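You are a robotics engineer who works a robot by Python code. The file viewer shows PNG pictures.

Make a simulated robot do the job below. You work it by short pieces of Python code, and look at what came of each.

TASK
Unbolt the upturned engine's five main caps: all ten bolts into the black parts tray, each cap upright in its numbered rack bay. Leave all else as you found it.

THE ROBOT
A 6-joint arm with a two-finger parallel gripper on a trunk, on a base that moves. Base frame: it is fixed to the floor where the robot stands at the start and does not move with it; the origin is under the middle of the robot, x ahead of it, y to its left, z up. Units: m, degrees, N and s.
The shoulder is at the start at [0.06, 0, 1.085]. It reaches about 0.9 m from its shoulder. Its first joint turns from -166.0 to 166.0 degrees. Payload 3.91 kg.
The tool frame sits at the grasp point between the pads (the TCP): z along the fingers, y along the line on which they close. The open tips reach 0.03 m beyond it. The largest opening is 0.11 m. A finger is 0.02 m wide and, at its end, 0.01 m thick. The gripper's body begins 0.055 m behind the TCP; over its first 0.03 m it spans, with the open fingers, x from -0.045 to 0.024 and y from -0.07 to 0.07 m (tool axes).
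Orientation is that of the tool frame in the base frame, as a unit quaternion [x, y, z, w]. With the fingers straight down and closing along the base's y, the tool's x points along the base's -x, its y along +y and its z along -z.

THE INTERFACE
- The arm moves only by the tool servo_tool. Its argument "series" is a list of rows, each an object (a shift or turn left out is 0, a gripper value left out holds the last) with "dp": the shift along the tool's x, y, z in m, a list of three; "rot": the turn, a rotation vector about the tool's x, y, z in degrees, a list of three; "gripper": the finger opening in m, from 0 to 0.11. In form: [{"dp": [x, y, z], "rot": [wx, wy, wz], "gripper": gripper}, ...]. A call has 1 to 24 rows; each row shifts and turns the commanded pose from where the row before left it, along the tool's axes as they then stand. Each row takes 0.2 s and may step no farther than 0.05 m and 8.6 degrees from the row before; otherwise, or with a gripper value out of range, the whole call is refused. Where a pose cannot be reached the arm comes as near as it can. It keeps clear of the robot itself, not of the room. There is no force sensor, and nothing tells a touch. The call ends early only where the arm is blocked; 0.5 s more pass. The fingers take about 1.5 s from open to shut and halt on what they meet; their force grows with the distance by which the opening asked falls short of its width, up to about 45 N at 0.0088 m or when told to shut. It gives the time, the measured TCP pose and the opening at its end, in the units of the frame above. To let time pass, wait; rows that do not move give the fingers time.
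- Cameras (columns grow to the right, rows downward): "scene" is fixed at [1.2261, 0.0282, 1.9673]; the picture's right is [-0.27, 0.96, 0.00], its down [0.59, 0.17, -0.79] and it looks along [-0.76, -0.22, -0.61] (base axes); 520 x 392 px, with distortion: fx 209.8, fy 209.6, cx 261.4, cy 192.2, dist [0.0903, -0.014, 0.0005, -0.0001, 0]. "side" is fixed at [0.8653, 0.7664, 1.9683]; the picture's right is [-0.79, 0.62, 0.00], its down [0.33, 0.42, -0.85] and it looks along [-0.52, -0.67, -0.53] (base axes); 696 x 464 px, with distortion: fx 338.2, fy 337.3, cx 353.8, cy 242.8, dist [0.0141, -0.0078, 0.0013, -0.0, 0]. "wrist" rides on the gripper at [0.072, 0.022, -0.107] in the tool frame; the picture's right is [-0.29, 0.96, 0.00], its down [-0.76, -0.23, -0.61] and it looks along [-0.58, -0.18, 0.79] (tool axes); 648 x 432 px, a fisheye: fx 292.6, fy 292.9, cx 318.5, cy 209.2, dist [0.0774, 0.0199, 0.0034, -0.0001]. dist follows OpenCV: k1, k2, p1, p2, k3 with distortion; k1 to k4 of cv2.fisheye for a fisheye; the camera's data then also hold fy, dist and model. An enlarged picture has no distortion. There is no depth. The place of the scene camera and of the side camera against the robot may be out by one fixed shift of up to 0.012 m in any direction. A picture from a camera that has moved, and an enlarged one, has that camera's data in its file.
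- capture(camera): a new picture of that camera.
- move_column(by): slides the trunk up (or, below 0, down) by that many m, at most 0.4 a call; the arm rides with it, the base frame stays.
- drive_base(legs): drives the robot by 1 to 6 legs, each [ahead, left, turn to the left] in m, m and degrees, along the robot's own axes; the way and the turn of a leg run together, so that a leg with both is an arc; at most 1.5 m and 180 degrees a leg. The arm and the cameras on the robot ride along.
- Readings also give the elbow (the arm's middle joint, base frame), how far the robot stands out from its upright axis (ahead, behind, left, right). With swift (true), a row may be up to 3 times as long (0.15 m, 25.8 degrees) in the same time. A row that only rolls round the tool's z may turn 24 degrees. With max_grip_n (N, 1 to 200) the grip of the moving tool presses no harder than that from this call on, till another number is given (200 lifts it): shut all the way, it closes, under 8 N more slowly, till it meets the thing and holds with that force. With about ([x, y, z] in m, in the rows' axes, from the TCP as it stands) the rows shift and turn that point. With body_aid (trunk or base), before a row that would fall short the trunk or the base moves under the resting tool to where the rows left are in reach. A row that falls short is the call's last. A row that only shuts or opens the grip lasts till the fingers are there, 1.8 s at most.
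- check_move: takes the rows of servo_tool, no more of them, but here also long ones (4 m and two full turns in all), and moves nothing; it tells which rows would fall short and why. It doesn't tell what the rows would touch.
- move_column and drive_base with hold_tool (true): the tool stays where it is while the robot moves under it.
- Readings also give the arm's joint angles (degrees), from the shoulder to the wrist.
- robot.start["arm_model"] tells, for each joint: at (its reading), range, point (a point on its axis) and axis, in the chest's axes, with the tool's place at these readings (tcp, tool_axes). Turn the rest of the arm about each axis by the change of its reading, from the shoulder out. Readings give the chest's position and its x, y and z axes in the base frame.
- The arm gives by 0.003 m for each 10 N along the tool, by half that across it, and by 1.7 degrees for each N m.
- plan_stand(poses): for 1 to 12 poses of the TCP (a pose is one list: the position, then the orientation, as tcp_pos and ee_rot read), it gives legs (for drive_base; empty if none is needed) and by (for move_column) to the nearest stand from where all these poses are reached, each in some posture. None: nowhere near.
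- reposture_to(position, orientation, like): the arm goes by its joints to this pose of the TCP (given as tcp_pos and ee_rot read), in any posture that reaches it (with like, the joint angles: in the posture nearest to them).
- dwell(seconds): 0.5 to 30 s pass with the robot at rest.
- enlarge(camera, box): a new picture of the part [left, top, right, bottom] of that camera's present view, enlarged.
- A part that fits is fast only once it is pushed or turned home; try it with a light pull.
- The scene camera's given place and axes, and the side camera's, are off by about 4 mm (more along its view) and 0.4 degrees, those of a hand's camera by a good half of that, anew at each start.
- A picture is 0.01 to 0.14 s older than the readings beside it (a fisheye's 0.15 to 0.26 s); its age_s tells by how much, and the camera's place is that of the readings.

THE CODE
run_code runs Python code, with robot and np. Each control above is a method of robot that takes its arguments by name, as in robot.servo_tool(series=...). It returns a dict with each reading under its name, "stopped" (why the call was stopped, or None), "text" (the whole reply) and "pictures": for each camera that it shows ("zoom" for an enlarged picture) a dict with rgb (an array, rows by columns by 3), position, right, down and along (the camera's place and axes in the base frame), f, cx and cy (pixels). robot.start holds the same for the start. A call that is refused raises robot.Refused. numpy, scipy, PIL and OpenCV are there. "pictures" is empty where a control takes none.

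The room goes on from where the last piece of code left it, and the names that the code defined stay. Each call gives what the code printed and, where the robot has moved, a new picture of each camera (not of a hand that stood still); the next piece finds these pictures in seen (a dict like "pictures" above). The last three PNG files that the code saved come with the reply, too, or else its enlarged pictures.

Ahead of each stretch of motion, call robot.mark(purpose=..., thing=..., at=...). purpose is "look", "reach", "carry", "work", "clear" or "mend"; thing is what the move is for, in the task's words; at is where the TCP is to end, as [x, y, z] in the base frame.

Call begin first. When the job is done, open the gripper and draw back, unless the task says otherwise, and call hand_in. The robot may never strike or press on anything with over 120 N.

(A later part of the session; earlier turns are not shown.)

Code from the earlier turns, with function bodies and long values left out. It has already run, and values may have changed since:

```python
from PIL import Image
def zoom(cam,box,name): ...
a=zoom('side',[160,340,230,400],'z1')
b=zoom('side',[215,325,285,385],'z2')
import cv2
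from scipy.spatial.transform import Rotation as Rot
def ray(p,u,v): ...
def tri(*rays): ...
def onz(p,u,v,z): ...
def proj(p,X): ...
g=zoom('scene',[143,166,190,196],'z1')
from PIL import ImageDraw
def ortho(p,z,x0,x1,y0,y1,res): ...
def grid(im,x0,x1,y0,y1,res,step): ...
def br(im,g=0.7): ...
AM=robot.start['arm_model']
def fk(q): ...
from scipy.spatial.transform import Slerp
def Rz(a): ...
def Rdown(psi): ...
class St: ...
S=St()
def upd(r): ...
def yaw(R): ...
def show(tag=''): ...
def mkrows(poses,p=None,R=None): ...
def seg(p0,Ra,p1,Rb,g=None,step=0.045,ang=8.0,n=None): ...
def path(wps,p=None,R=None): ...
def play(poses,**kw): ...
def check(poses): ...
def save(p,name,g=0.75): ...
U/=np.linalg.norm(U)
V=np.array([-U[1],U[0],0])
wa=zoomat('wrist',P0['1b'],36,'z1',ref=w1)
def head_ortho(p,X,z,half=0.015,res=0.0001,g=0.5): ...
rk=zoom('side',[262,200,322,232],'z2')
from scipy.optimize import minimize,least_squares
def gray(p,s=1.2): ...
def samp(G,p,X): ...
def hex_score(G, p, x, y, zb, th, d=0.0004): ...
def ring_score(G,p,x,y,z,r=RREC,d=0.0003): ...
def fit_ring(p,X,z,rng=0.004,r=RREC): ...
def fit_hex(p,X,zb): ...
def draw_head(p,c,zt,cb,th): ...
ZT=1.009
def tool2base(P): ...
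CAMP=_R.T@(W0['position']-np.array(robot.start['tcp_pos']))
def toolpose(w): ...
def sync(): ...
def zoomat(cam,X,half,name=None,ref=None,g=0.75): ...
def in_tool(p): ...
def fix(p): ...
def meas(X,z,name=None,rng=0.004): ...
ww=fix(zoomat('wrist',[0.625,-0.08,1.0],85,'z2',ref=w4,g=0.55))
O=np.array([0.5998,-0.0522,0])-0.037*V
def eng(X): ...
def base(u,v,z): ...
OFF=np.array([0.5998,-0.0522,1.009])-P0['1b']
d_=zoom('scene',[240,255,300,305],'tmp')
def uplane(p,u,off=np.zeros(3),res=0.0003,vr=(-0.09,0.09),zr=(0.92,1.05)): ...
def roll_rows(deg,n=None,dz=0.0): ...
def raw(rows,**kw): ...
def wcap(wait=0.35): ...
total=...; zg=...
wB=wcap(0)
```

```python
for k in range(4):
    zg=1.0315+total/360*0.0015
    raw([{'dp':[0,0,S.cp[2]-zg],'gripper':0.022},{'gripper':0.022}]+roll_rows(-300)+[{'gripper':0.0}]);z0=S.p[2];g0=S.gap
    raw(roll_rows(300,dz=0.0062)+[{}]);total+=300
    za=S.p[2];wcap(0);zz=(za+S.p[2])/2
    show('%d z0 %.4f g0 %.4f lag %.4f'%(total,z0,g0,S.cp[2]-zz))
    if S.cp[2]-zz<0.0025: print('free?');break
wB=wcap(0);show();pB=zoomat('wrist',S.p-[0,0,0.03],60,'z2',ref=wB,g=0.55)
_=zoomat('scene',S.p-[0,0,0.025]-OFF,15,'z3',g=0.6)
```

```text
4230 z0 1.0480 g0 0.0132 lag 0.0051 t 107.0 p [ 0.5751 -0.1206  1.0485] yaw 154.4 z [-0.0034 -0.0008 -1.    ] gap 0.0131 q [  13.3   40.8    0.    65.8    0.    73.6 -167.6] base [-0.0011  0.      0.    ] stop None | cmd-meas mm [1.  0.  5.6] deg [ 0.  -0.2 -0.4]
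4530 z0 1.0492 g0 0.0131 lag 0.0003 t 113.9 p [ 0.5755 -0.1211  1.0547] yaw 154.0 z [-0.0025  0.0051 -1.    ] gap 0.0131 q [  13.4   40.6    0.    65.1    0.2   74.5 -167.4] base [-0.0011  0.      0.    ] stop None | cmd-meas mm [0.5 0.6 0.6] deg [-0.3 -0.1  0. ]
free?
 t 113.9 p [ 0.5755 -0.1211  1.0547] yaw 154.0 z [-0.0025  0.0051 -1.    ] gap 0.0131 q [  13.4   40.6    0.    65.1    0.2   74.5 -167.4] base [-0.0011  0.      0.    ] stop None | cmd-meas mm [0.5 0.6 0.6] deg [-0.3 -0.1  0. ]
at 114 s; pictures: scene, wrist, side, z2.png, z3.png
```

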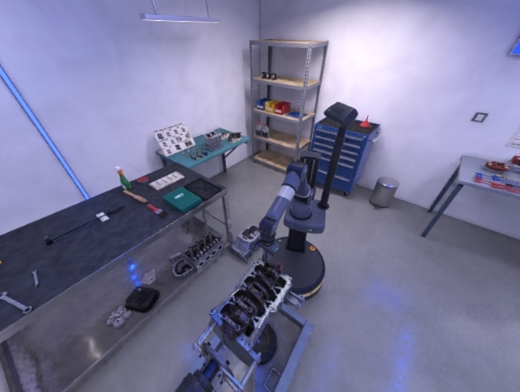

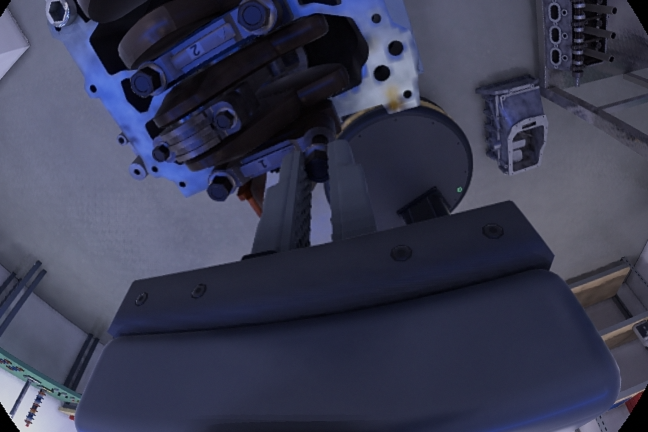

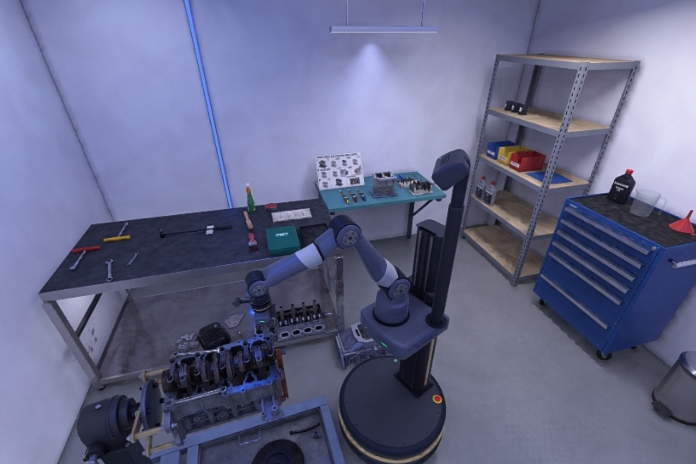

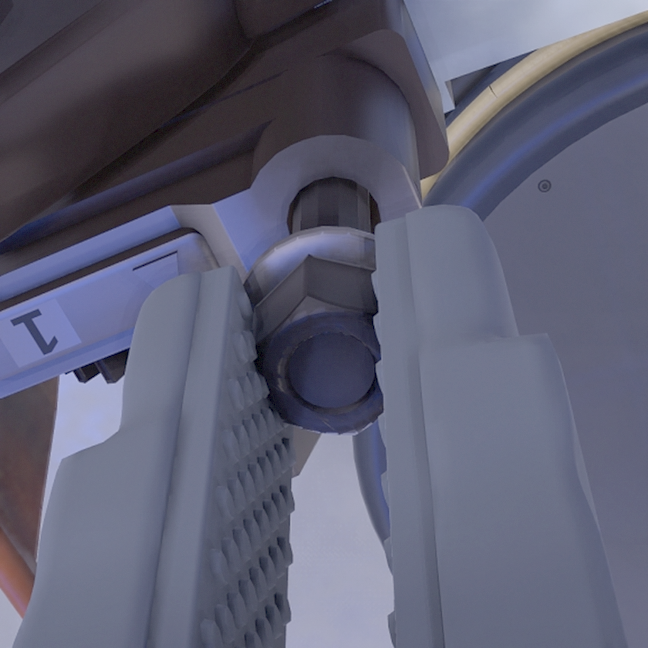

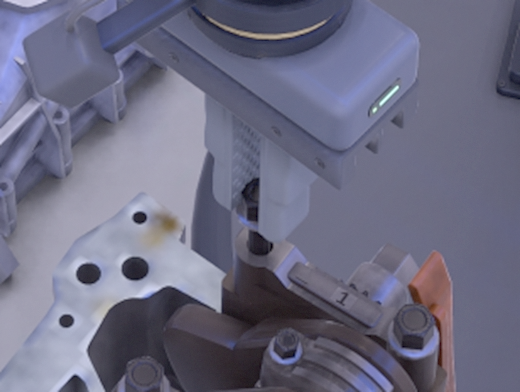

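```python
robot.mark(purpose='carry',thing='cap 1 bolt',at=[-0.13,-0.84,0.85])
raw([{'dp':[0,0,-0.012]},{'dp':[0,0,-0.02]},{'dp':[0,0,-0.025]},{'dp':[0,0,-0.025]},{}]);show()
wB=wcap(0);pB=zoomat('wrist',S.p-[0,0,0.06],70,'z1',ref=wB,g=0.55)
s1=zoomat('side',S.p-[0,0,0.07]-OFF,28,'z2',g=0.6)
s2=zoomat('scene',S.p-[0,0,0.07]-OFF,22,'z3',g=0.6)
```

```text
t 115.2 p [ 0.5767 -0.1221  1.1366] yaw 153.8 z [-0.003   0.0048 -1.    ] gap 0.0131 q [  13.4   37.2    0.    56.3    0.2   86.7 -167.2] base [-0.0011  0.      0.    ] stop None | cmd-meas mm [-0.7  1.5  0.7] deg [-0.3 -0.2  0.2]
at 115 s; pictures: scene, wrist, side, z1.png, z2.png, z3.png
```

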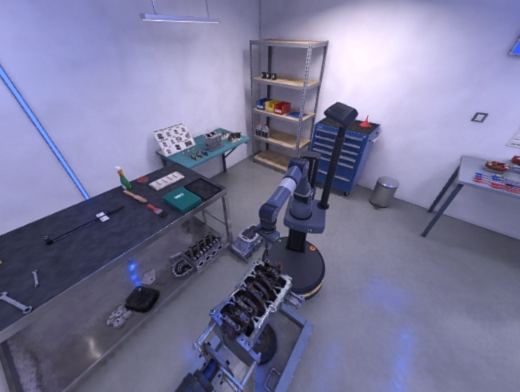

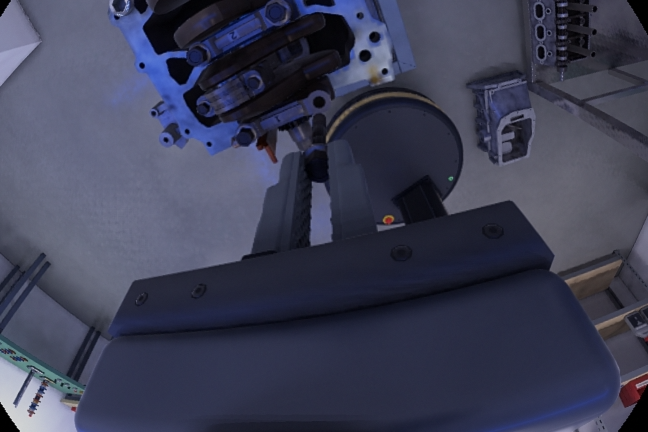

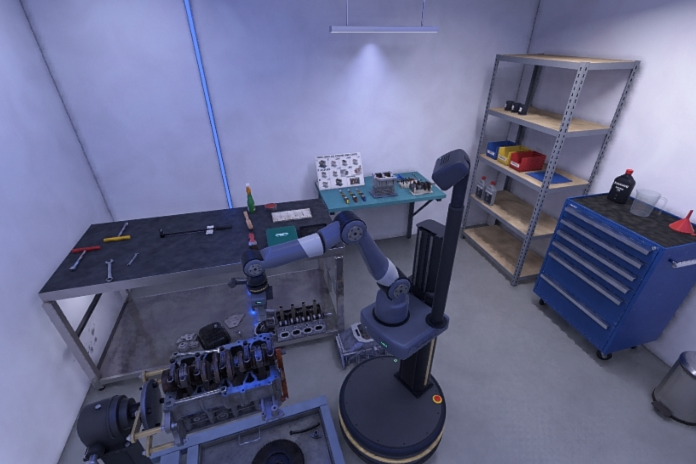

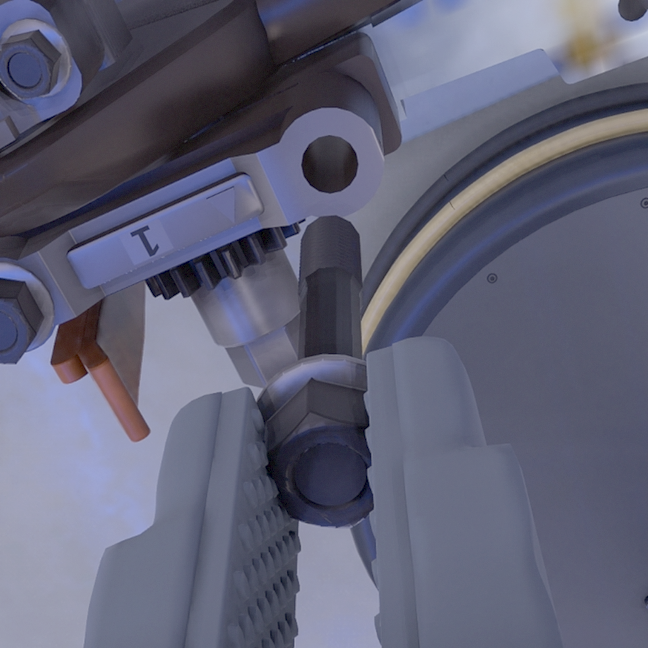

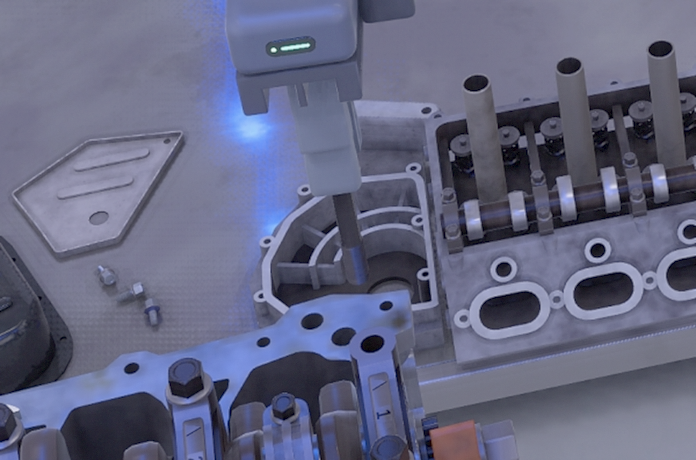

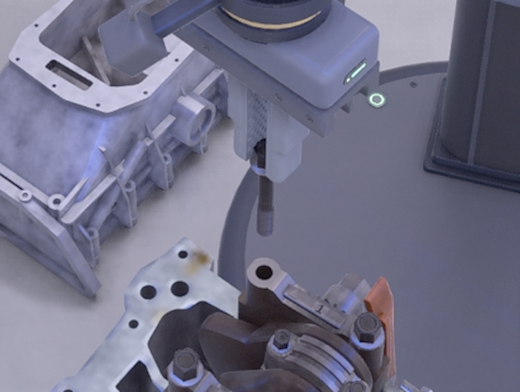

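```python
X,r=tri(ray(s1,357,282),ray(s2,265,231));print('tip',X+OFF,r,'tool',S.R.T@(X+OFF-S.p))
o,d=ray(fix(pB),330,228);ax=(S.p,S.R[:,2]);X,r=tri((o,d),ax);print('wrist tip',S.R.T@(X-S.p),r)
def chest():
    r=S.r;return np.array(r['chest position']),np.array(r['chest axes']).T
print(chest())
def FK(q,ch=None):
    cp,cR=ch or chest();p,R=fk(q);return cp+cR@p,cR@Rot.from_matrix(R).as_matrix()
LIM=np.array(AM['range']);IDX=[0,1,3,4,5,6]
def IK(p,R,q0=None,ch=None):
    q0=np.array(S.q if q0 is None else q0,float);ch=ch or chest()
    def full(x): q=np.zeros(7);q[IDX]=x;return q
    def f(x):
        pp,RR=FK(full(x),ch);return np.r_[(pp-p),0.2*Rot.from_matrix(RR@R.T).as_rotvec()]
    res=least_squares(f,np.clip(q0[IDX],LIM[IDX,0]+.01,LIM[IDX,1]-.01),bounds=(LIM[IDX,0],LIM[IDX,1]))
    return full(res.x),np.linalg.norm(res.fun)
print(FK(S.q)[0],S.p)
tr=zoom('side',[292,215,352,255],'z1')
tr2=zoom('scene',[175,170,230,210],'z2')
```

```text
tip [ 0.577  -0.1209  1.0409] [0.0026 0.0026] tool [ 0.0017 -0.0019  0.0959]
wrist tip [ 0.     -0.      0.1064] [0. 0.]
(array([ 0.0005, -0.0009,  1.0849]), array([[ 1.    ,  0.    ,  0.001 ],
       [ 0.    ,  1.    ,  0.0001],
       [-0.001 , -0.0001,  1.    ]]))
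[ 0.5749 -0.1228  1.1374] [ 0.575  -0.1221  1.1369]
at 115 s; pictures: z1.png, z2.png
```

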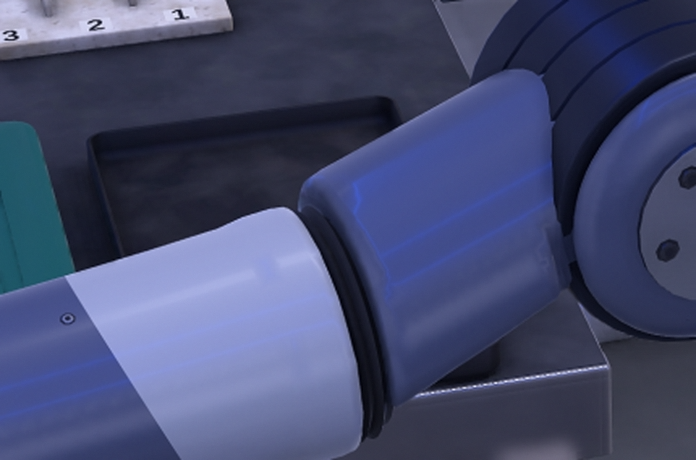

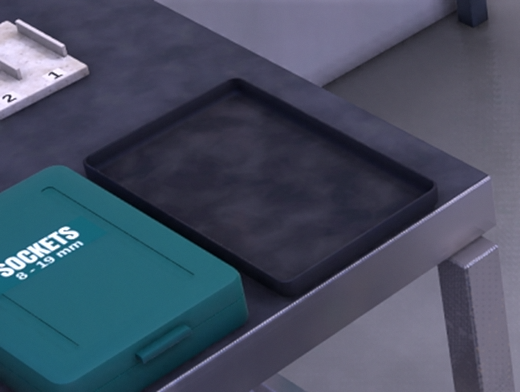

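```python
LT=0.100
def slantR(az,al,j7=-167):
    a=np.radians(az);e=np.radians(al)
    z=np.array([np.cos(a)*np.cos(e),np.sin(a)*np.cos(e),-np.sin(e)]);y=np.array([-np.sin(a),np.cos(a),0]);x=np.cross(y,z)
    return np.stack([x,y,z],1)@Rot.from_euler('z',j7,degrees=True).as_matrix()
def resample(P,Rs,step=0.047,ang=8.2,nmax=None,ease=True):
    d=[max(np.linalg.norm(P[i+1]-P[i])/step,np.degrees(Rot.from_matrix(Rs[i].T@Rs[i+1]).magnitude())/ang) for i in range(len(P)-1)]
    s=np.r_[0,np.cumsum(np.maximum(d,1e-9))];L=s[-1]
    n=int(np.ceil(L+(1.0 if ease else 0)));n=max(n,2)
    if nmax: n=min(n,nmax)
    w=np.ones(n)
    if ease and n>=3: w[0]=.5;w[-1]=.5
    ss=np.cumsum(w)/w.sum()*L;ss[-1]=L
    sl=Slerp(s,Rot.from_matrix(np.array(Rs)));P=np.array(P)
    return [(np.array([np.interp(x,s,P[:,k]) for k in range(3)]),sl(min(x,L)).as_matrix(),None) for x in ss]
def bez(ctrl,n=120):
    ctrl=np.array(ctrl,float);out=[]
    for t in np.linspace(0,1,n):
        c=ctrl.copy()
        while len(c)>1: c=c[:-1]*(1-t)+c[1:]*t
        out.append(c[0])
    return np.array(out)
def jpath(goals,nmax=24,**kw):
    # smooth joint-space curve from the commanded pose; goals = [(p,R,seed)], inner ones are Bezier handles
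    ch=chest();q0,e=IK(S.cp,S.cR,S.q,ch);Q=[q0]
    for g in goals:
        q,e=IK(g[0],g[1],g[2] if len(g)>2 and g[2] is not None else Q[-1],ch);Q.append(q)
        if e>1e-3: print('IK err',e,q)
    F=[FK(q,ch) for q in bez(Q)]
    P=[f[0] for f in F];Rs=[f[1] for f in F];P[-1]=np.array(goals[-1][0],float);Rs[-1]=goals[-1][1];P[0]=S.cp;Rs[0]=S.cR
    return resample(P,Rs,nmax=nmax,**kw),Q
def needs_swift(poses):
    return any(np.linalg.norm(r['dp'])>0.0499 or (np.linalg.norm(r['rot'])>8.59 and np.linalg.norm(r['rot'][:2])>1e-6) for r in mkrows(poses))
def shoulder():
    cp,cR=chest();return cp+cR@np.array([0.06,0,0])
def tray_pose(tipxy,ztip,al=35,j7=-167):
    sh=shoulder();az=np.degrees(np.arctan2(tipxy[1]-sh[1],tipxy[0]-sh[0]));R=slantR(az,al,j7)
    return np.array([tipxy[0],tipxy[1],ztip])-LT*R[:,2],R
tip1=np.array([-0.165,-0.885])
pT,RT=tray_pose(tip1,0.795+0.06)
print(IK(pT,RT,[104,70,0,30,0,20,-167]),IK(*tray_pose(tip1,0.80),[104,70,0,30,0,20,-167]))
poses,Q=jpath([(S.cp+[0,-0.05,0.05],S.cR),(pT+[0.02,0.02,0.12],RT,[104,70,0,30,0,20,-167]),(pT,RT)],nmax=23)
print(len(poses),needs_swift(poses));print(np.array(Q))
for p_,R_,_ in poses: print(p_,p_+LT*R_[:,2])
print(check(poses))
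```

```text
(array([ 104.2799,   81.3971,    0.    ,   27.9143,   -0.035 ,   15.7109, -166.9116]), np.float64(7.607205610514575e-09)) (array([ 104.2768,   87.7997,    0.    ,   24.3128,   -0.0549,   12.9098, -166.8902]), np.float64(5.834538494577189e-10))
23 True
[[  13.0621   37.1533    0.       56.3809    0.0158   86.4349 -167.0552]
 [  18.1714   38.9742    0.       44.9504   -0.0255   96.0458 -172.    ]
 [ 102.9903   65.9018    0.       38.2618   -2.9881   20.8914 -163.4129]
 [ 104.2799   81.3971    0.       27.9143   -0.035    15.7109 -166.9116]]
[ 0.5791 -0.1458  1.1444] [ 0.5806 -0.1464  1.0444]
[ 0.5819 -0.1994  1.1432] [ 0.5877 -0.202   1.0434]
[ 0.5794 -0.2527  1.1378] [ 0.5894 -0.2582  1.0385]
[ 0.5719 -0.3054  1.131 ] [ 0.5855 -0.3144  1.0323]
[ 0.5595 -0.3571  1.1235] [ 0.5761 -0.3701  1.0257]
[ 0.5423 -0.4073  1.1155] [ 0.5614 -0.4249  1.0189]
[ 0.5206 -0.4557  1.1074] [ 0.5414 -0.4781  1.0121]
[ 0.4947 -0.502   1.099 ] [ 0.5166 -0.5293  1.0053]
[ 0.4649 -0.5458  1.0906] [ 0.4872 -0.5782  0.9986]
[ 0.4315 -0.5869  1.082 ] [ 0.4535 -0.6244  0.9919]
[ 0.3946 -0.625   1.0733] [ 0.4158 -0.6676  0.9853]
[ 0.3548 -0.6598  1.0644] [ 0.3744 -0.7074  0.9786]
[ 0.3122 -0.6913  1.0553] [ 0.3298 -0.7436  0.9719]
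[ 0.2674 -0.7192  1.046 ] [ 0.2823 -0.776   0.9651]
[ 0.2204 -0.7434  1.0363] [ 0.2322 -0.8044  0.958 ]
[ 0.1718 -0.7638  1.0262] [ 0.1801 -0.8287  0.9506]
[ 0.1219 -0.7803  1.0155] [ 0.1262 -0.8488  0.9427]
[ 0.071  -0.7929  1.004 ] [ 0.071  -0.8645  0.9341]
[ 0.0196 -0.8017  0.9913] [ 0.015  -0.8758  0.9244]
[-0.0319 -0.8065  0.9768] [-0.0413 -0.8829  0.9129]
[-0.0825 -0.8077  0.9591] [-0.0968 -0.8857  0.8982]
[-0.1297 -0.806   0.9338] [-0.1486 -0.8851  0.8757]
[-0.1448 -0.8056  0.9124] [-0.165 -0.885  0.855]
every row is in reach
at 115 s; pictures: scene, wrist, side
```

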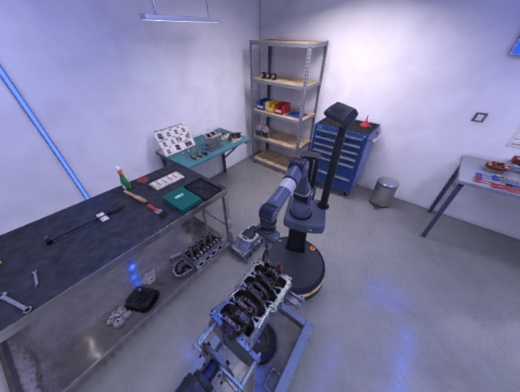

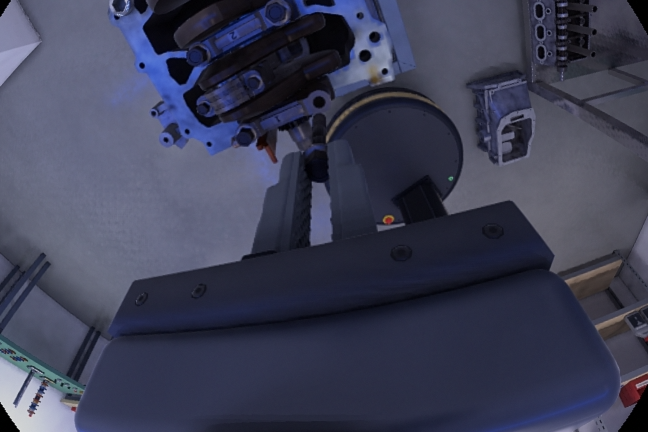

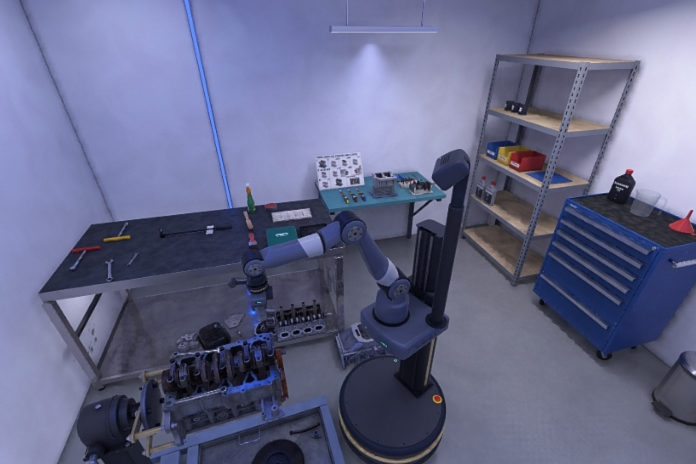

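```python
def go(poses,still=True,**kw):
    if still: poses=poses+[(poses[-1][0],poses[-1][1],None)]
    if needs_swift(poses): kw['swift']=True
    return play(poses,**kw)
go(poses);show()
wT=fix(wcap(0));save(wT,'z1',0.6)
s1=zoomat('side',[-0.15,-0.88,0.82],30,'z2',g=0.6)
s2=zoomat('scene',[-0.15,-0.88,0.82],22,'z3',g=0.6)
```

```text
t 120.4 p [-0.1467 -0.8066  0.9107] yaw 62.8 z [-0.1966 -0.7923 -0.5776] gap 0.0131 q [ 104.4   81.8    0.    26.9    1.1   16.5 -168.1] base [-0.0011  0.      0.    ] stop None | cmd-meas mm [1.9 1.  1.7] deg [-0.2  0.3 -0.2]
at 120 s; pictures: scene, wrist, side, z1.png, z2.png, z3.png
```

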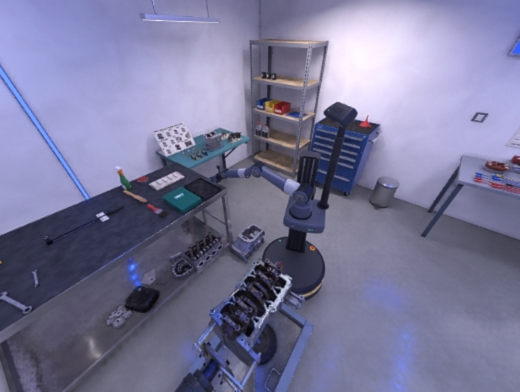

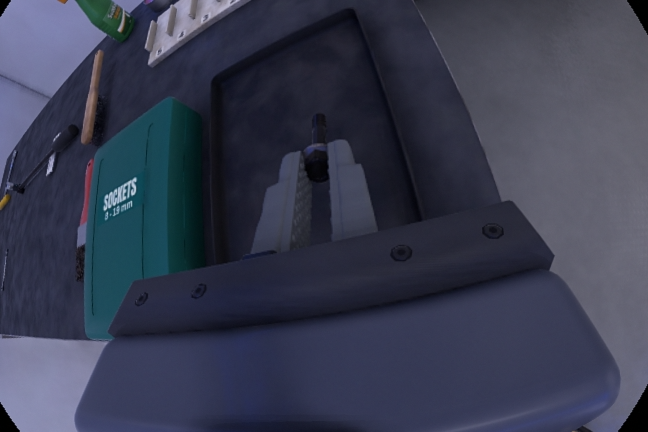

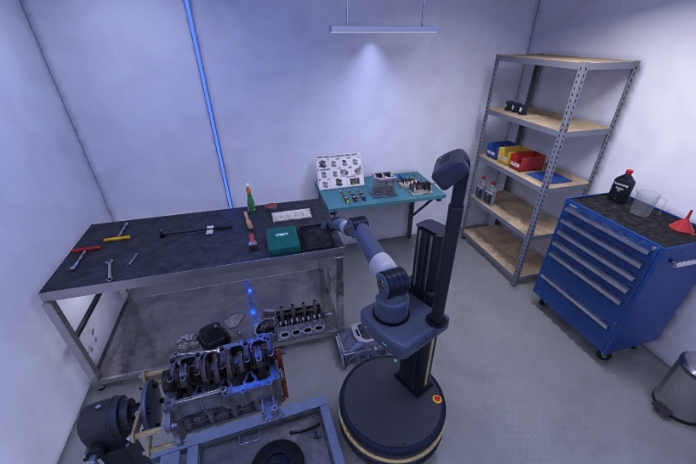

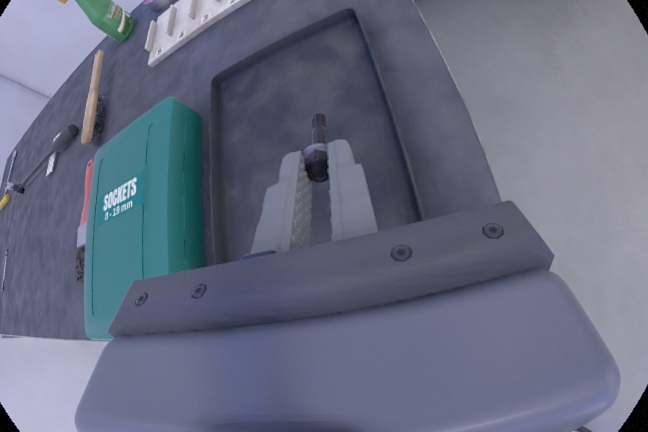

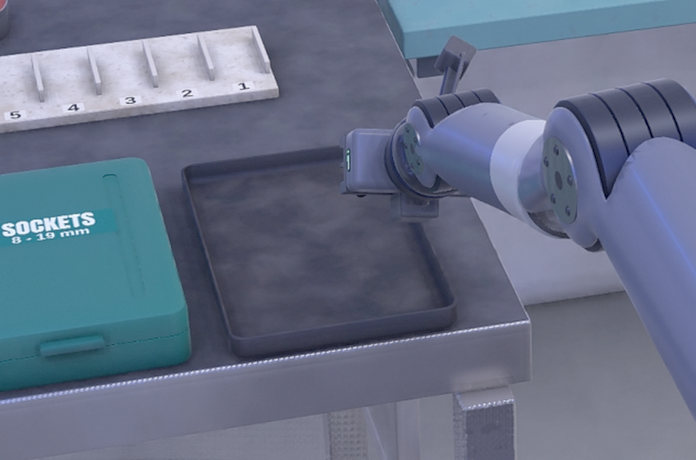

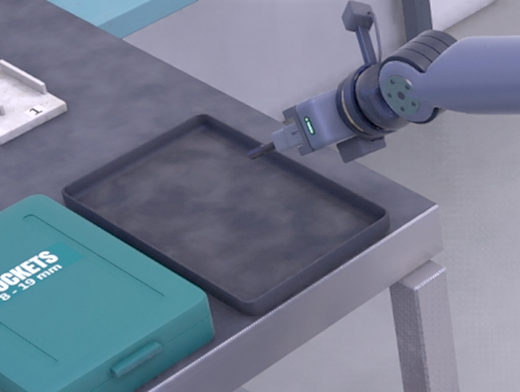

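```python
def rayo(p,u,v,off=None):
    o,d=ray(p,u,v);return o+(OFF if off is None else off),d
print('FarL',tri(ray(wT,212,78),rayo(s1,182,167),rayo(s2,63,190)))
print('FarL w+scene',tri(ray(wT,212,78),rayo(s2,63,190)))
print('FarR',tri(ray(wT,353,8),rayo(s2,201,114)))
print('rack corner',tri(ray(wT,149,65),rayo(g,159,304)))
print('NearL',tri(rayo(s1,232,341),rayo(s2,250,304)),'NearR',tri(rayo(s1,456,303),rayo(s2,388,212)))
print('benchcorner',tri(rayo(s1,529,321),rayo(s2,440,204)))
X,r=tri(rayo(s1,402,217),rayo(s2,346,163));print('box',X,r,S.R.T@(X-S.p))
print('tip pred',proj(s2,S.p+LT*S.R[:,2]-OFF), 'seen (250,155)')
for (u,v) in [(346,163),(386,146),(337,143)]:
    o,d=rayo(s2,u,v)
    for yy in (-0.02,0.02):
        ot=S.R.T@(o-S.p);dt=S.R.T@d;print((u,v),ot+dt*(yy-ot[1])/dt[1])
```

```text
FarL (array([-0.0983, -1.0773,  0.8232]), array([0.0045, 0.0033, 0.0078]))
FarL w+scene (array([-0.0985, -1.0772,  0.8253]), array([0.0062, 0.0062]))
FarR (array([-0.2706, -1.0114,  0.8205]), array([0.0077, 0.0077]))
rack corner (array([ 0.0014, -1.284 ,  0.8091]), array([0.0044, 0.0044]))
NearL (array([ 0.0101, -0.8094,  0.8177]), array([0.0047, 0.0047])) NearR (array([-0.1687, -0.7453,  0.8154]), array([0.0037, 0.0037]))
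benchcorner (array([-0.2192, -0.7106,  0.796 ]), array([0.0045, 0.0045]))
box [-0.1289 -0.7618  0.9038] [0.0016 0.0016] [-0.0344  0.0017 -0.0362]
tip pred [[257.8195 165.643 ]] seen (250,155)
(346, 163) [-0.0333 -0.02   -0.0655]
(346, 163) [-0.0325  0.02   -0.0127]
(386, 146) [-0.0332 -0.02   -0.1328]
(386, 146) [-0.0324  0.02   -0.0824]
(337, 143) [-0.0121 -0.02   -0.0649]
(337, 143) [-0.0106  0.02   -0.0121]
at 120 s; pictures: none, as the robot has not moved
```

```python
zA=fix(zoomat('wrist',[-0.0985,-1.077,0.82],40,ref=wT));zB=fix(zoomat('wrist',[-0.2706,-1.0114,0.82],40,ref=wT));zC=fix(zoomat('wrist',[-0.05,-1.3,0.81],45,ref=wT))
Image.fromarray(np.hstack([br(x['rgb'],0.5) for x in (zA,zB,zC)])).save('o1.png')
s3=zoomat('scene',S.p-OFF,15,'z2',g=0.6)
s4=zoomat('side',S.p-OFF,15,'z3',g=0.6)
print(S.p,S.R)
```

```text
[-0.1468 -0.8079  0.9106] [[-0.3569 -0.9128 -0.1988]
 [-0.4895  0.3639 -0.7925]
 [ 0.7957 -0.1855 -0.5766]]
at 120 s; pictures: o1.png, z2.png, z3.png
```

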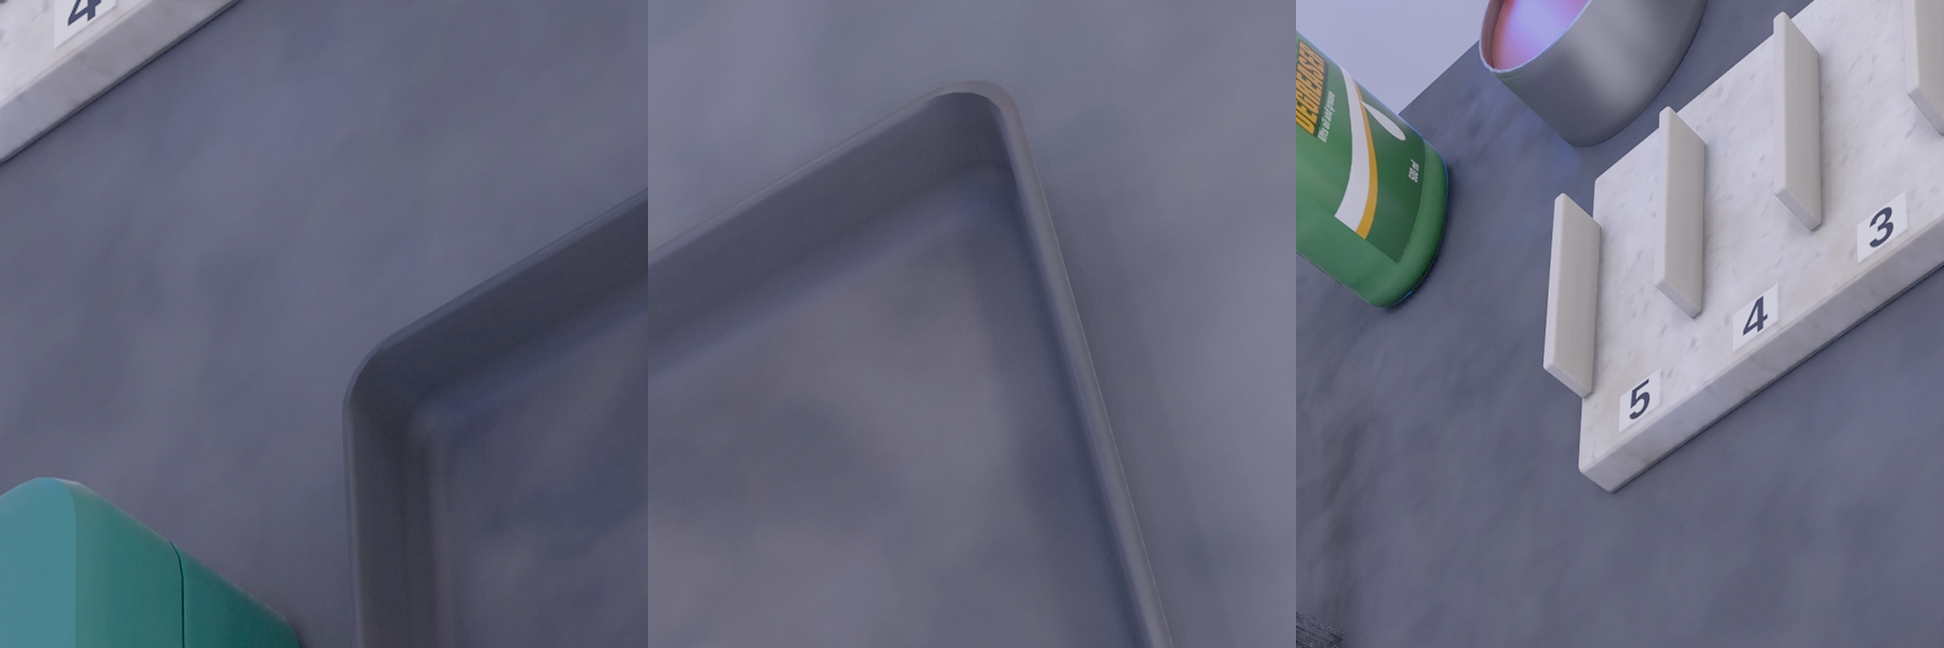

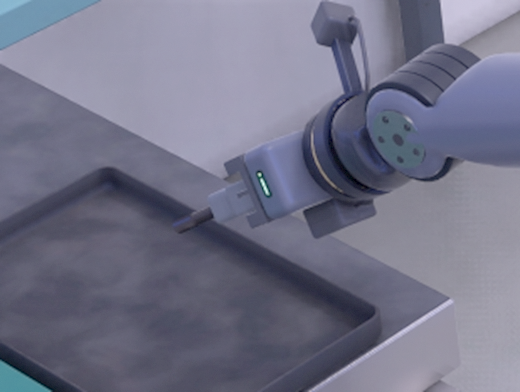

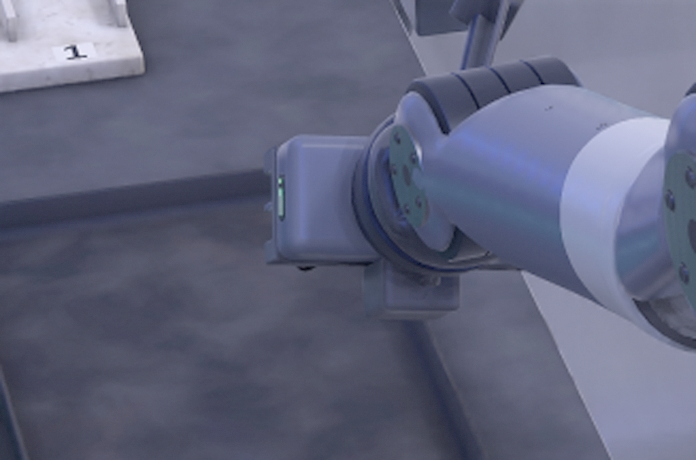

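```python
c_=zoom('scene',[210,290,270,345],'tmp')
eb={'5a':((a,175,155),(c_,143,181)),'5b':((a,156,287),(c_,243,263)),'4a':((a,366,109),(c_,237,63)),'4b':((a,357,238),(c_,333,136)),
'3a':((b,133,179),(d_,83,229)),'3b':((b,132,301),(d_,184,298)),'2a':((b,311,134),(d_,163,127)),'2b':((b,321,252),(d_,262,191)),'1a':((b,482,92),(d_,235,36)),'1b':((b,501,208),(d_,332,94))}
obs=[];known={};free={}
for k,(x1,x2) in eb.items():
    known[k]=(base(0.081*(int(k[0])-1),0.037 if k[1]=='b' else -0.037,1.009),0.0012);obs+=[(k,'side',ray(*x1),0.0006),(k,'scene',ray(*x2),0.0006)]
known['tip']=(S.p+LT*S.R[:,2],0.002);obs.append(('tip','scene',ray(s3,175,229),0.0006))
sh={'l5':((zC,344,400),(g,184,271),(rk,179,276)),'l4':((zC,460,316),(g,246,240),(rk,267,265)),'l3':((zC,586,226),(g,305,210),(rk,354,254)),
'rc':((zC,283,469),(g,159,296),(rk,129,292)),'FarL':((zA,356,372),(s2,63,190),(s1,183,166)),'FarR':((zB,352,86),(s2,201,114),None),
'l2':(None,(g,362,181),(rk,440,243)),'l1':(None,(g,417,153),(rk,526,232)),'NearL':(None,(s2,250,304),(s1,232,341)),'NearR':(None,(s2,388,212),(s1,456,303)),'bc':(None,(s2,440,204),(s1,529,321))}
for k,v in sh.items():
    rs=[]
    for cam,x in zip(('wrist','scene','side'),v):
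        if x: obs.append((k,cam,ray(*x),0.002 if (cam=='wrist') else (0.0006 if k[0]=='l' else 0.0012)));rs.append(ray(*x))
    free[k]=tri(*rs)[0]
names=list(known)+list(free);X0=np.array([known[k][0] if k in known else free[k] for k in names])
def res(x):
    cs={'scene':(x[0:3],x[3:6]+x[12:15]),'side':(x[6:9],x[9:12]+x[12:15]),'wrist':(x[15:18],x[18:21])};X=X0+x[21:].reshape(-1,3)
    r=[x[0:3]/0.005,x[3:6]/0.004,x[6:9]/0.005,x[9:12]/0.004,x[12:15]/0.007,x[15:18]/0.003,x[18:21]/0.0015]
    for k,cam,(o,dd),s in obs:
        rv,t=cs[cam];v=X[names.index(k)]-(o+t);v/=np.linalg.norm(v);r.append(np.cross(v,Rot.from_rotvec(rv).apply(dd))/s)
    for k in known: r.append((X[names.index(k)]-known[k][0])/known[k][1])
    return np.concatenate(r)
sol=least_squares(res,np.zeros(21+X0.size));x=sol.x;print(sol.cost,np.degrees(x[0:3]),x[3:6]+x[12:15],np.degrees(x[6:9]),x[9:12]+x[12:15],np.degrees(x[15:18]),x[18:21])
PB=dict(zip(names,X0+x[21:].reshape(-1,3)))
for k in names: print(k,PB[k])
CAL={'scene':(x[0:3],x[3:6]+x[12:15]),'side':(x[6:9],x[9:12]+x[12:15])}
def cal(p,cam):
    q=dict(p);rv,t=CAL[cam];R=Rot.from_rotvec(rv);q['position']=p['position']+t
    for k in ('right','down','along'): q[k]=R.apply(p[k])
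    return q
for (u,v) in [(316,238),(376,212),(303,209)]:
    o,dd=ray(cal(s3,'scene'),u,v)
    for yy in (-0.02,0.02):
        ot=S.R.T@(o-S.p);dt=S.R.T@dd;print((u,v),ot+dt*(yy-ot[1])/dt[1])
X,r=tri(ray(cal(s3,'scene'),316,238),ray(cal(s4,'side'),365,316));print(S.R.T@(X-S.p),X,r)
X,r=tri(ray(cal(s3,'scene'),376,212),ray(cal(s4,'side'),458,310));print(S.R.T@(X-S.p),X,r)
```

```text
6.833272036842326 [ 0.3531 -0.1873 -0.2417] [-0.0001 -0.0045  0.005 ] [-0.0112 -0.0738 -0.0607] [0.0009 0.0008 0.0064] [-0.0538  0.0114  0.0014] [-0.0001 -0.0004  0.0006]
5a [ 0.8802 -0.2294  1.0088]
5b [ 0.9047 -0.1602  1.0094]
4a [ 0.804  -0.2019  1.0092]
4b [ 0.8286 -0.1333  1.0092]
3a [ 0.7281 -0.1754  1.0082]
3b [ 0.7527 -0.1065  1.0092]
2a [ 0.6518 -0.1486  1.0087]
2b [ 0.6764 -0.0793  1.0091]
1a [ 0.576  -0.1218  1.0087]
1b [ 0.6005 -0.0522  1.0088]
tip [-0.1663 -0.8882  0.8533]
l5 [-0.0321 -1.2739  0.8121]
l4 [-0.0825 -1.2528  0.8121]
l3 [-0.1324 -1.2318  0.8121]
rc [ 0.0004 -1.2745  0.8117]
FarL [-0.0978 -1.0714  0.8218]
FarR [-0.2708 -1.0064  0.8151]
l2 [-0.1824 -1.211   0.8121]
l1 [-0.2336 -1.1914  0.8112]
NearL [ 0.0171 -0.7982  0.8211]
NearR [-0.1601 -0.7342  0.8184]
bc [-0.21   -0.6996  0.7991]
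(316, 238) [-0.0426 -0.02   -0.0683]
(316, 238) [-0.0423  0.02   -0.0159]
(376, 212) [-0.0418 -0.02   -0.1367]
(376, 212) [-0.0415  0.02   -0.0867]
(303, 209) [-0.0218 -0.02   -0.0677]
(303, 209) [-0.0207  0.02   -0.0153]
[-0.0423 -0.014  -0.0606] [-0.1069 -0.7442  0.9145] [0.0003 0.0003]
[-0.042   0.0173 -0.0899] [-0.1297 -0.7098  0.9259] [0.0005 0.0005]
at 120 s; pictures: tmp.png
```

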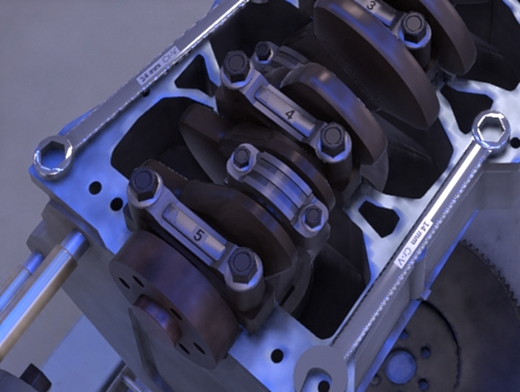

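```python
dz=0.8085-(S.p+LT*S.R[:,2])[2];print(dz)
p1=S.cp+[0,0,dz]
go([(S.cp+[0,0,dz*0.5],S.cR,None),(S.cp+[0,0,dz*0.85],S.cR,None),(p1,S.cR,None)],still=False);show()
robot.mark(purpose='clear',thing='cap 1 bolt',at=[float(x) for x in p1])
raw([{'gripper':0.028},{},{}]);show()
w=wcap(0);zoomat('wrist',S.p+0.06*S.R[:,2],90,'z1',ref=w,g=0.55)
_=zoomat('scene',S.p-OFF,18,'z2',g=0.6)
```

```text
-0.04444970375919344
 t 122.3 p [-0.1453 -0.8065  0.8649] yaw 62.7 z [-0.1999 -0.7918 -0.5772] gap 0.0131 q [ 104.3   86.6    0.    24.8    1.    13.8 -167.9] base [-0.0011  0.      0.    ] stop None | cmd-meas mm [0.5 0.9 3. ] deg [-0.2  0.1 -0.1]
 t 123.2 p [-0.1451 -0.8062  0.8647] yaw 63.0 z [-0.2017 -0.792  -0.5762] gap 0.0276 q [ 104.2   86.5    0.    25.2   -0.3   13.3 -167. ] base [-0.0011  0.      0.    ] stop None | cmd-meas mm [0.3 0.6 3.2] deg [-0.2 -0.2 -0.2]
at 123 s; pictures: scene, wrist, side, z1.png, z2.png
```

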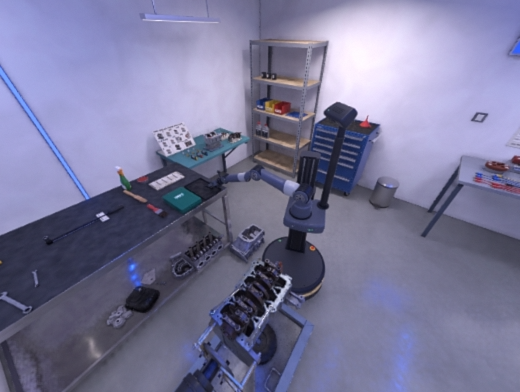

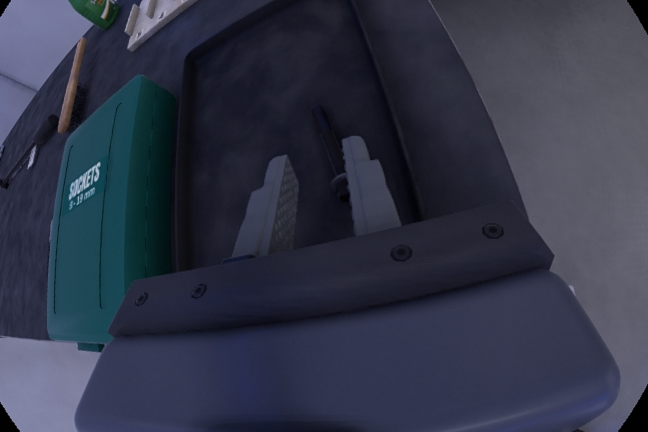

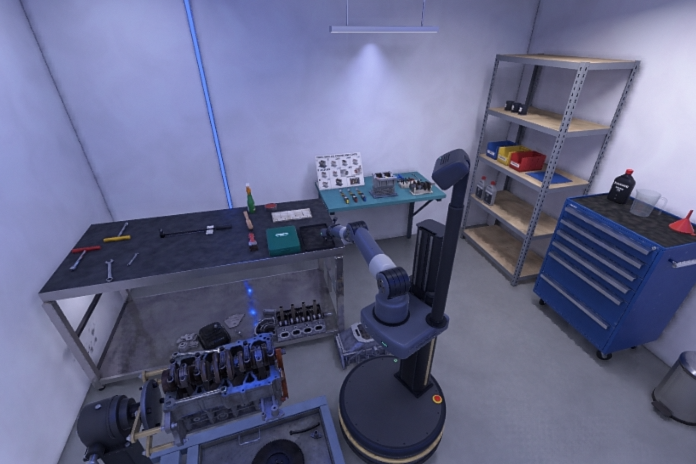

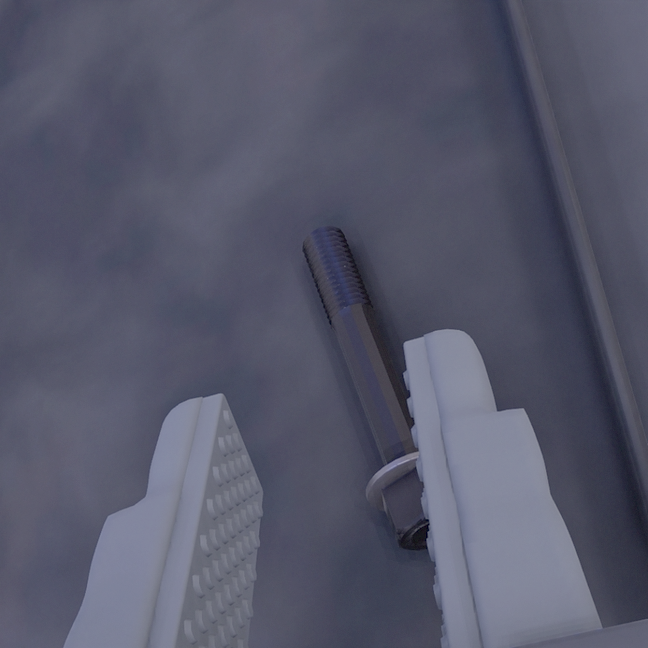

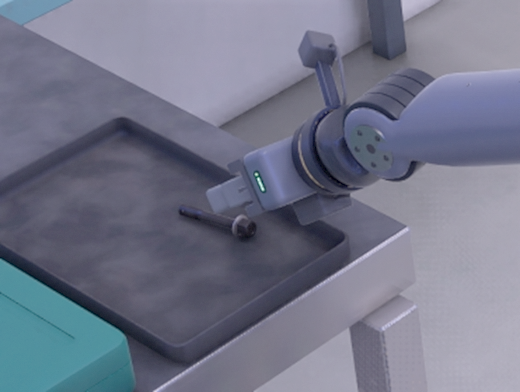

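```python
q1=zoom('side',[375,162,435,202],'z1')
def topview(p,u0,u1,v0,v1,z,res=0.0001,step=0.005):
    us=np.arange(u0,u1,res);vs=np.arange(v1,v0,-res);UU,VV=np.meshgrid(us,vs)
    X=O+UU.reshape(-1,1)*U+VV.reshape(-1,1)*V+np.array([0,0,z])
    uv=proj(p,X).astype(np.float32)
    im=br(cv2.remap(p['rgb'],uv[:,0].reshape(UU.shape),uv[:,1].reshape(UU.shape),cv2.INTER_CUBIC),0.5)
    I=Image.fromarray(im);D=ImageDraw.Draw(I)
    for u in np.arange(np.ceil(u0/step)*step,u1,step):
        D.text(((u-u0)/res-6,0),'%d'%round(u*1e3))
        for v in np.arange(np.ceil(v0/step)*step,v1,step):
            x,y=(u-u0)/res,(v1-v)/res;D.ellipse([x-1,y-1,x+1,y+1],fill=(255,255,0))
    for v in np.arange(np.ceil(v0/step)*step,v1,step): D.text((0,(v1-v)/res-5),'%d'%round(v*1e3))
    return np.array(I)
Image.fromarray(np.hstack([topview(fix(wa),-0.015,0.035,0.01,0.065,1.009),topview(ww,-0.015,0.1,0.01,0.065,1.009)])).save('o1.png')
print(eng(wa['position']),eng(ww['position']))
```

```text
[0.0197 0.1041 1.2139] [0.0542 0.0875 1.1587]
at 123 s; pictures: z1.png, o1.png
```

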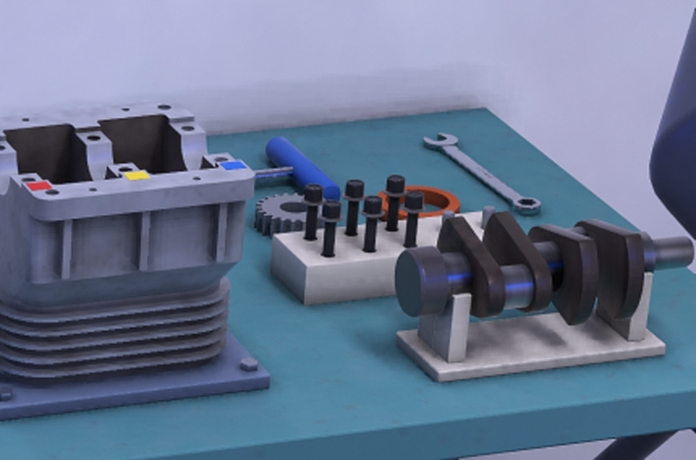

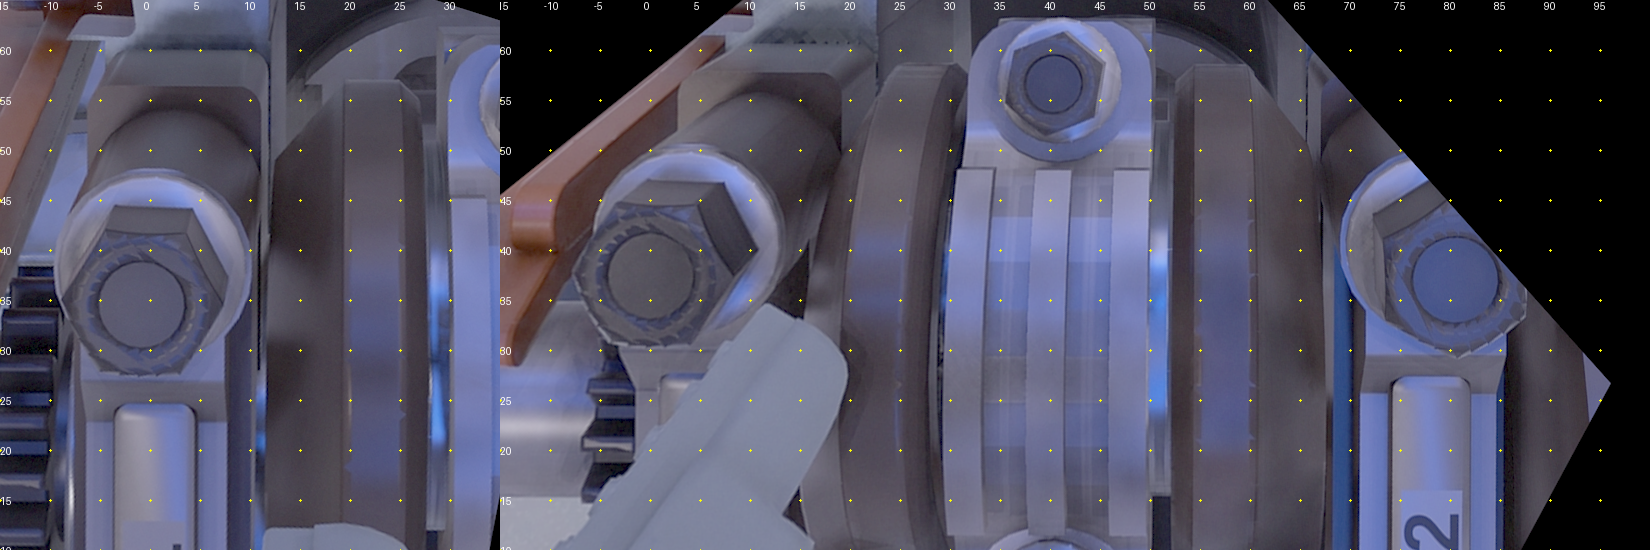

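```python
S.cR=Rot.from_rotvec([0.2,0.2,0.15],degrees=True).as_matrix()@S.cR;S.cp=S.cp-[0.0,0.001,0]
def az_of(X):
    d=np.array(X)-shoulder();return np.degrees(np.arctan2(d[1],d[0]))
def psi_for(X,j7): return az_of(X)-j7
def seed_for(X,j7): return [S.base[2]-az_of(X),42,0,63,0,75,j7]
def setg(poses,g,frm=0): return [(p,R,g if i>=frm else gg) for i,(p,R,gg) in enumerate(poses)]
def back_from_tray(X,zh,j7,g):
    pe=np.array([X[0],X[1],zh]);Re=Rdown(psi_for(X,j7))
    ch=chest();q0,_=IK(S.cp,S.cR,S.q,ch);q1=q0+np.array([0,-25,0,8,0,17,0])
    qe,e=IK(pe,Re,seed_for(X,j7),ch);q2,_=IK(pe+[0,0,0.09],Re,qe,ch)
    F=[FK(q,ch) for q in bez([q0,q1,q2,qe])];P=[f[0] for f in F];Rs=[f[1] for f in F];P[0]=S.cp;Rs[0]=S.cR;P[-1]=pe;Rs[-1]=Re
    return setg(resample(P,Rs,step=0.07,ang=22,nmax=23),g,3)
X1b=base(0,0.037,ZT)
poses=back_from_tray(X1b,1.078,160,0.0)
for p_,R_,_ in poses: print(p_,p_+R_@CAMP)
print(robot.check_move(series=mkrows(poses))['text'], max(np.linalg.norm(r['rot']) for r in mkrows(poses)))
```

```text
[-0.1363 -0.8101  0.9009] [-0.163  -0.7521  1.0152]
[-0.087  -0.8155  0.9482] [-0.1284 -0.7554  1.057 ]
[-0.025  -0.8151  0.9789] [-0.082  -0.7525  1.0788]
[ 0.0401 -0.8084  1.0016] [-0.0299 -0.7427  1.0906]
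[ 0.1057 -0.7953  1.0196] [ 0.0265 -0.7256  1.0971]
[ 0.1705 -0.7757  1.0344] [ 0.0862 -0.7011  1.1013]
[ 0.2335 -0.75    1.0471] [ 0.1483 -0.6694  1.1053]
[ 0.294  -0.7181  1.058 ] [ 0.2117 -0.6309  1.1107]
[ 0.3513 -0.6803  1.0676] [ 0.2754 -0.5866  1.1185]
[ 0.4046 -0.6369  1.0761] [ 0.3381 -0.5375  1.1292]
[ 0.4533 -0.5882  1.0835] [ 0.3988 -0.485   1.1428]
[ 0.4968 -0.5347  1.0901] [ 0.4565 -0.4307  1.1586]
[ 0.5344 -0.4768  1.0959] [ 0.5102 -0.3757  1.1754]
[ 0.5656 -0.4151  1.1008] [ 0.5588 -0.3212  1.1918]
[ 0.5897 -0.3503  1.1048] [ 0.6013 -0.268   1.2059]
[ 0.6063 -0.2831  1.1076] [ 0.6364 -0.2165  1.2162]
[ 0.615  -0.2144  1.1088] [ 0.6623 -0.1667  1.2212]
[ 0.6152 -0.1452  1.1071] [ 0.6773 -0.1186  1.2193]
[ 0.6067 -0.0773  1.0977] [ 0.6793 -0.0724  1.2065]
[ 0.5998 -0.0522  1.078 ] [ 0.6751 -0.0554  1.1851]
every row is in reach 15.691544777474181
at 123 s; pictures: scene, wrist, side
```

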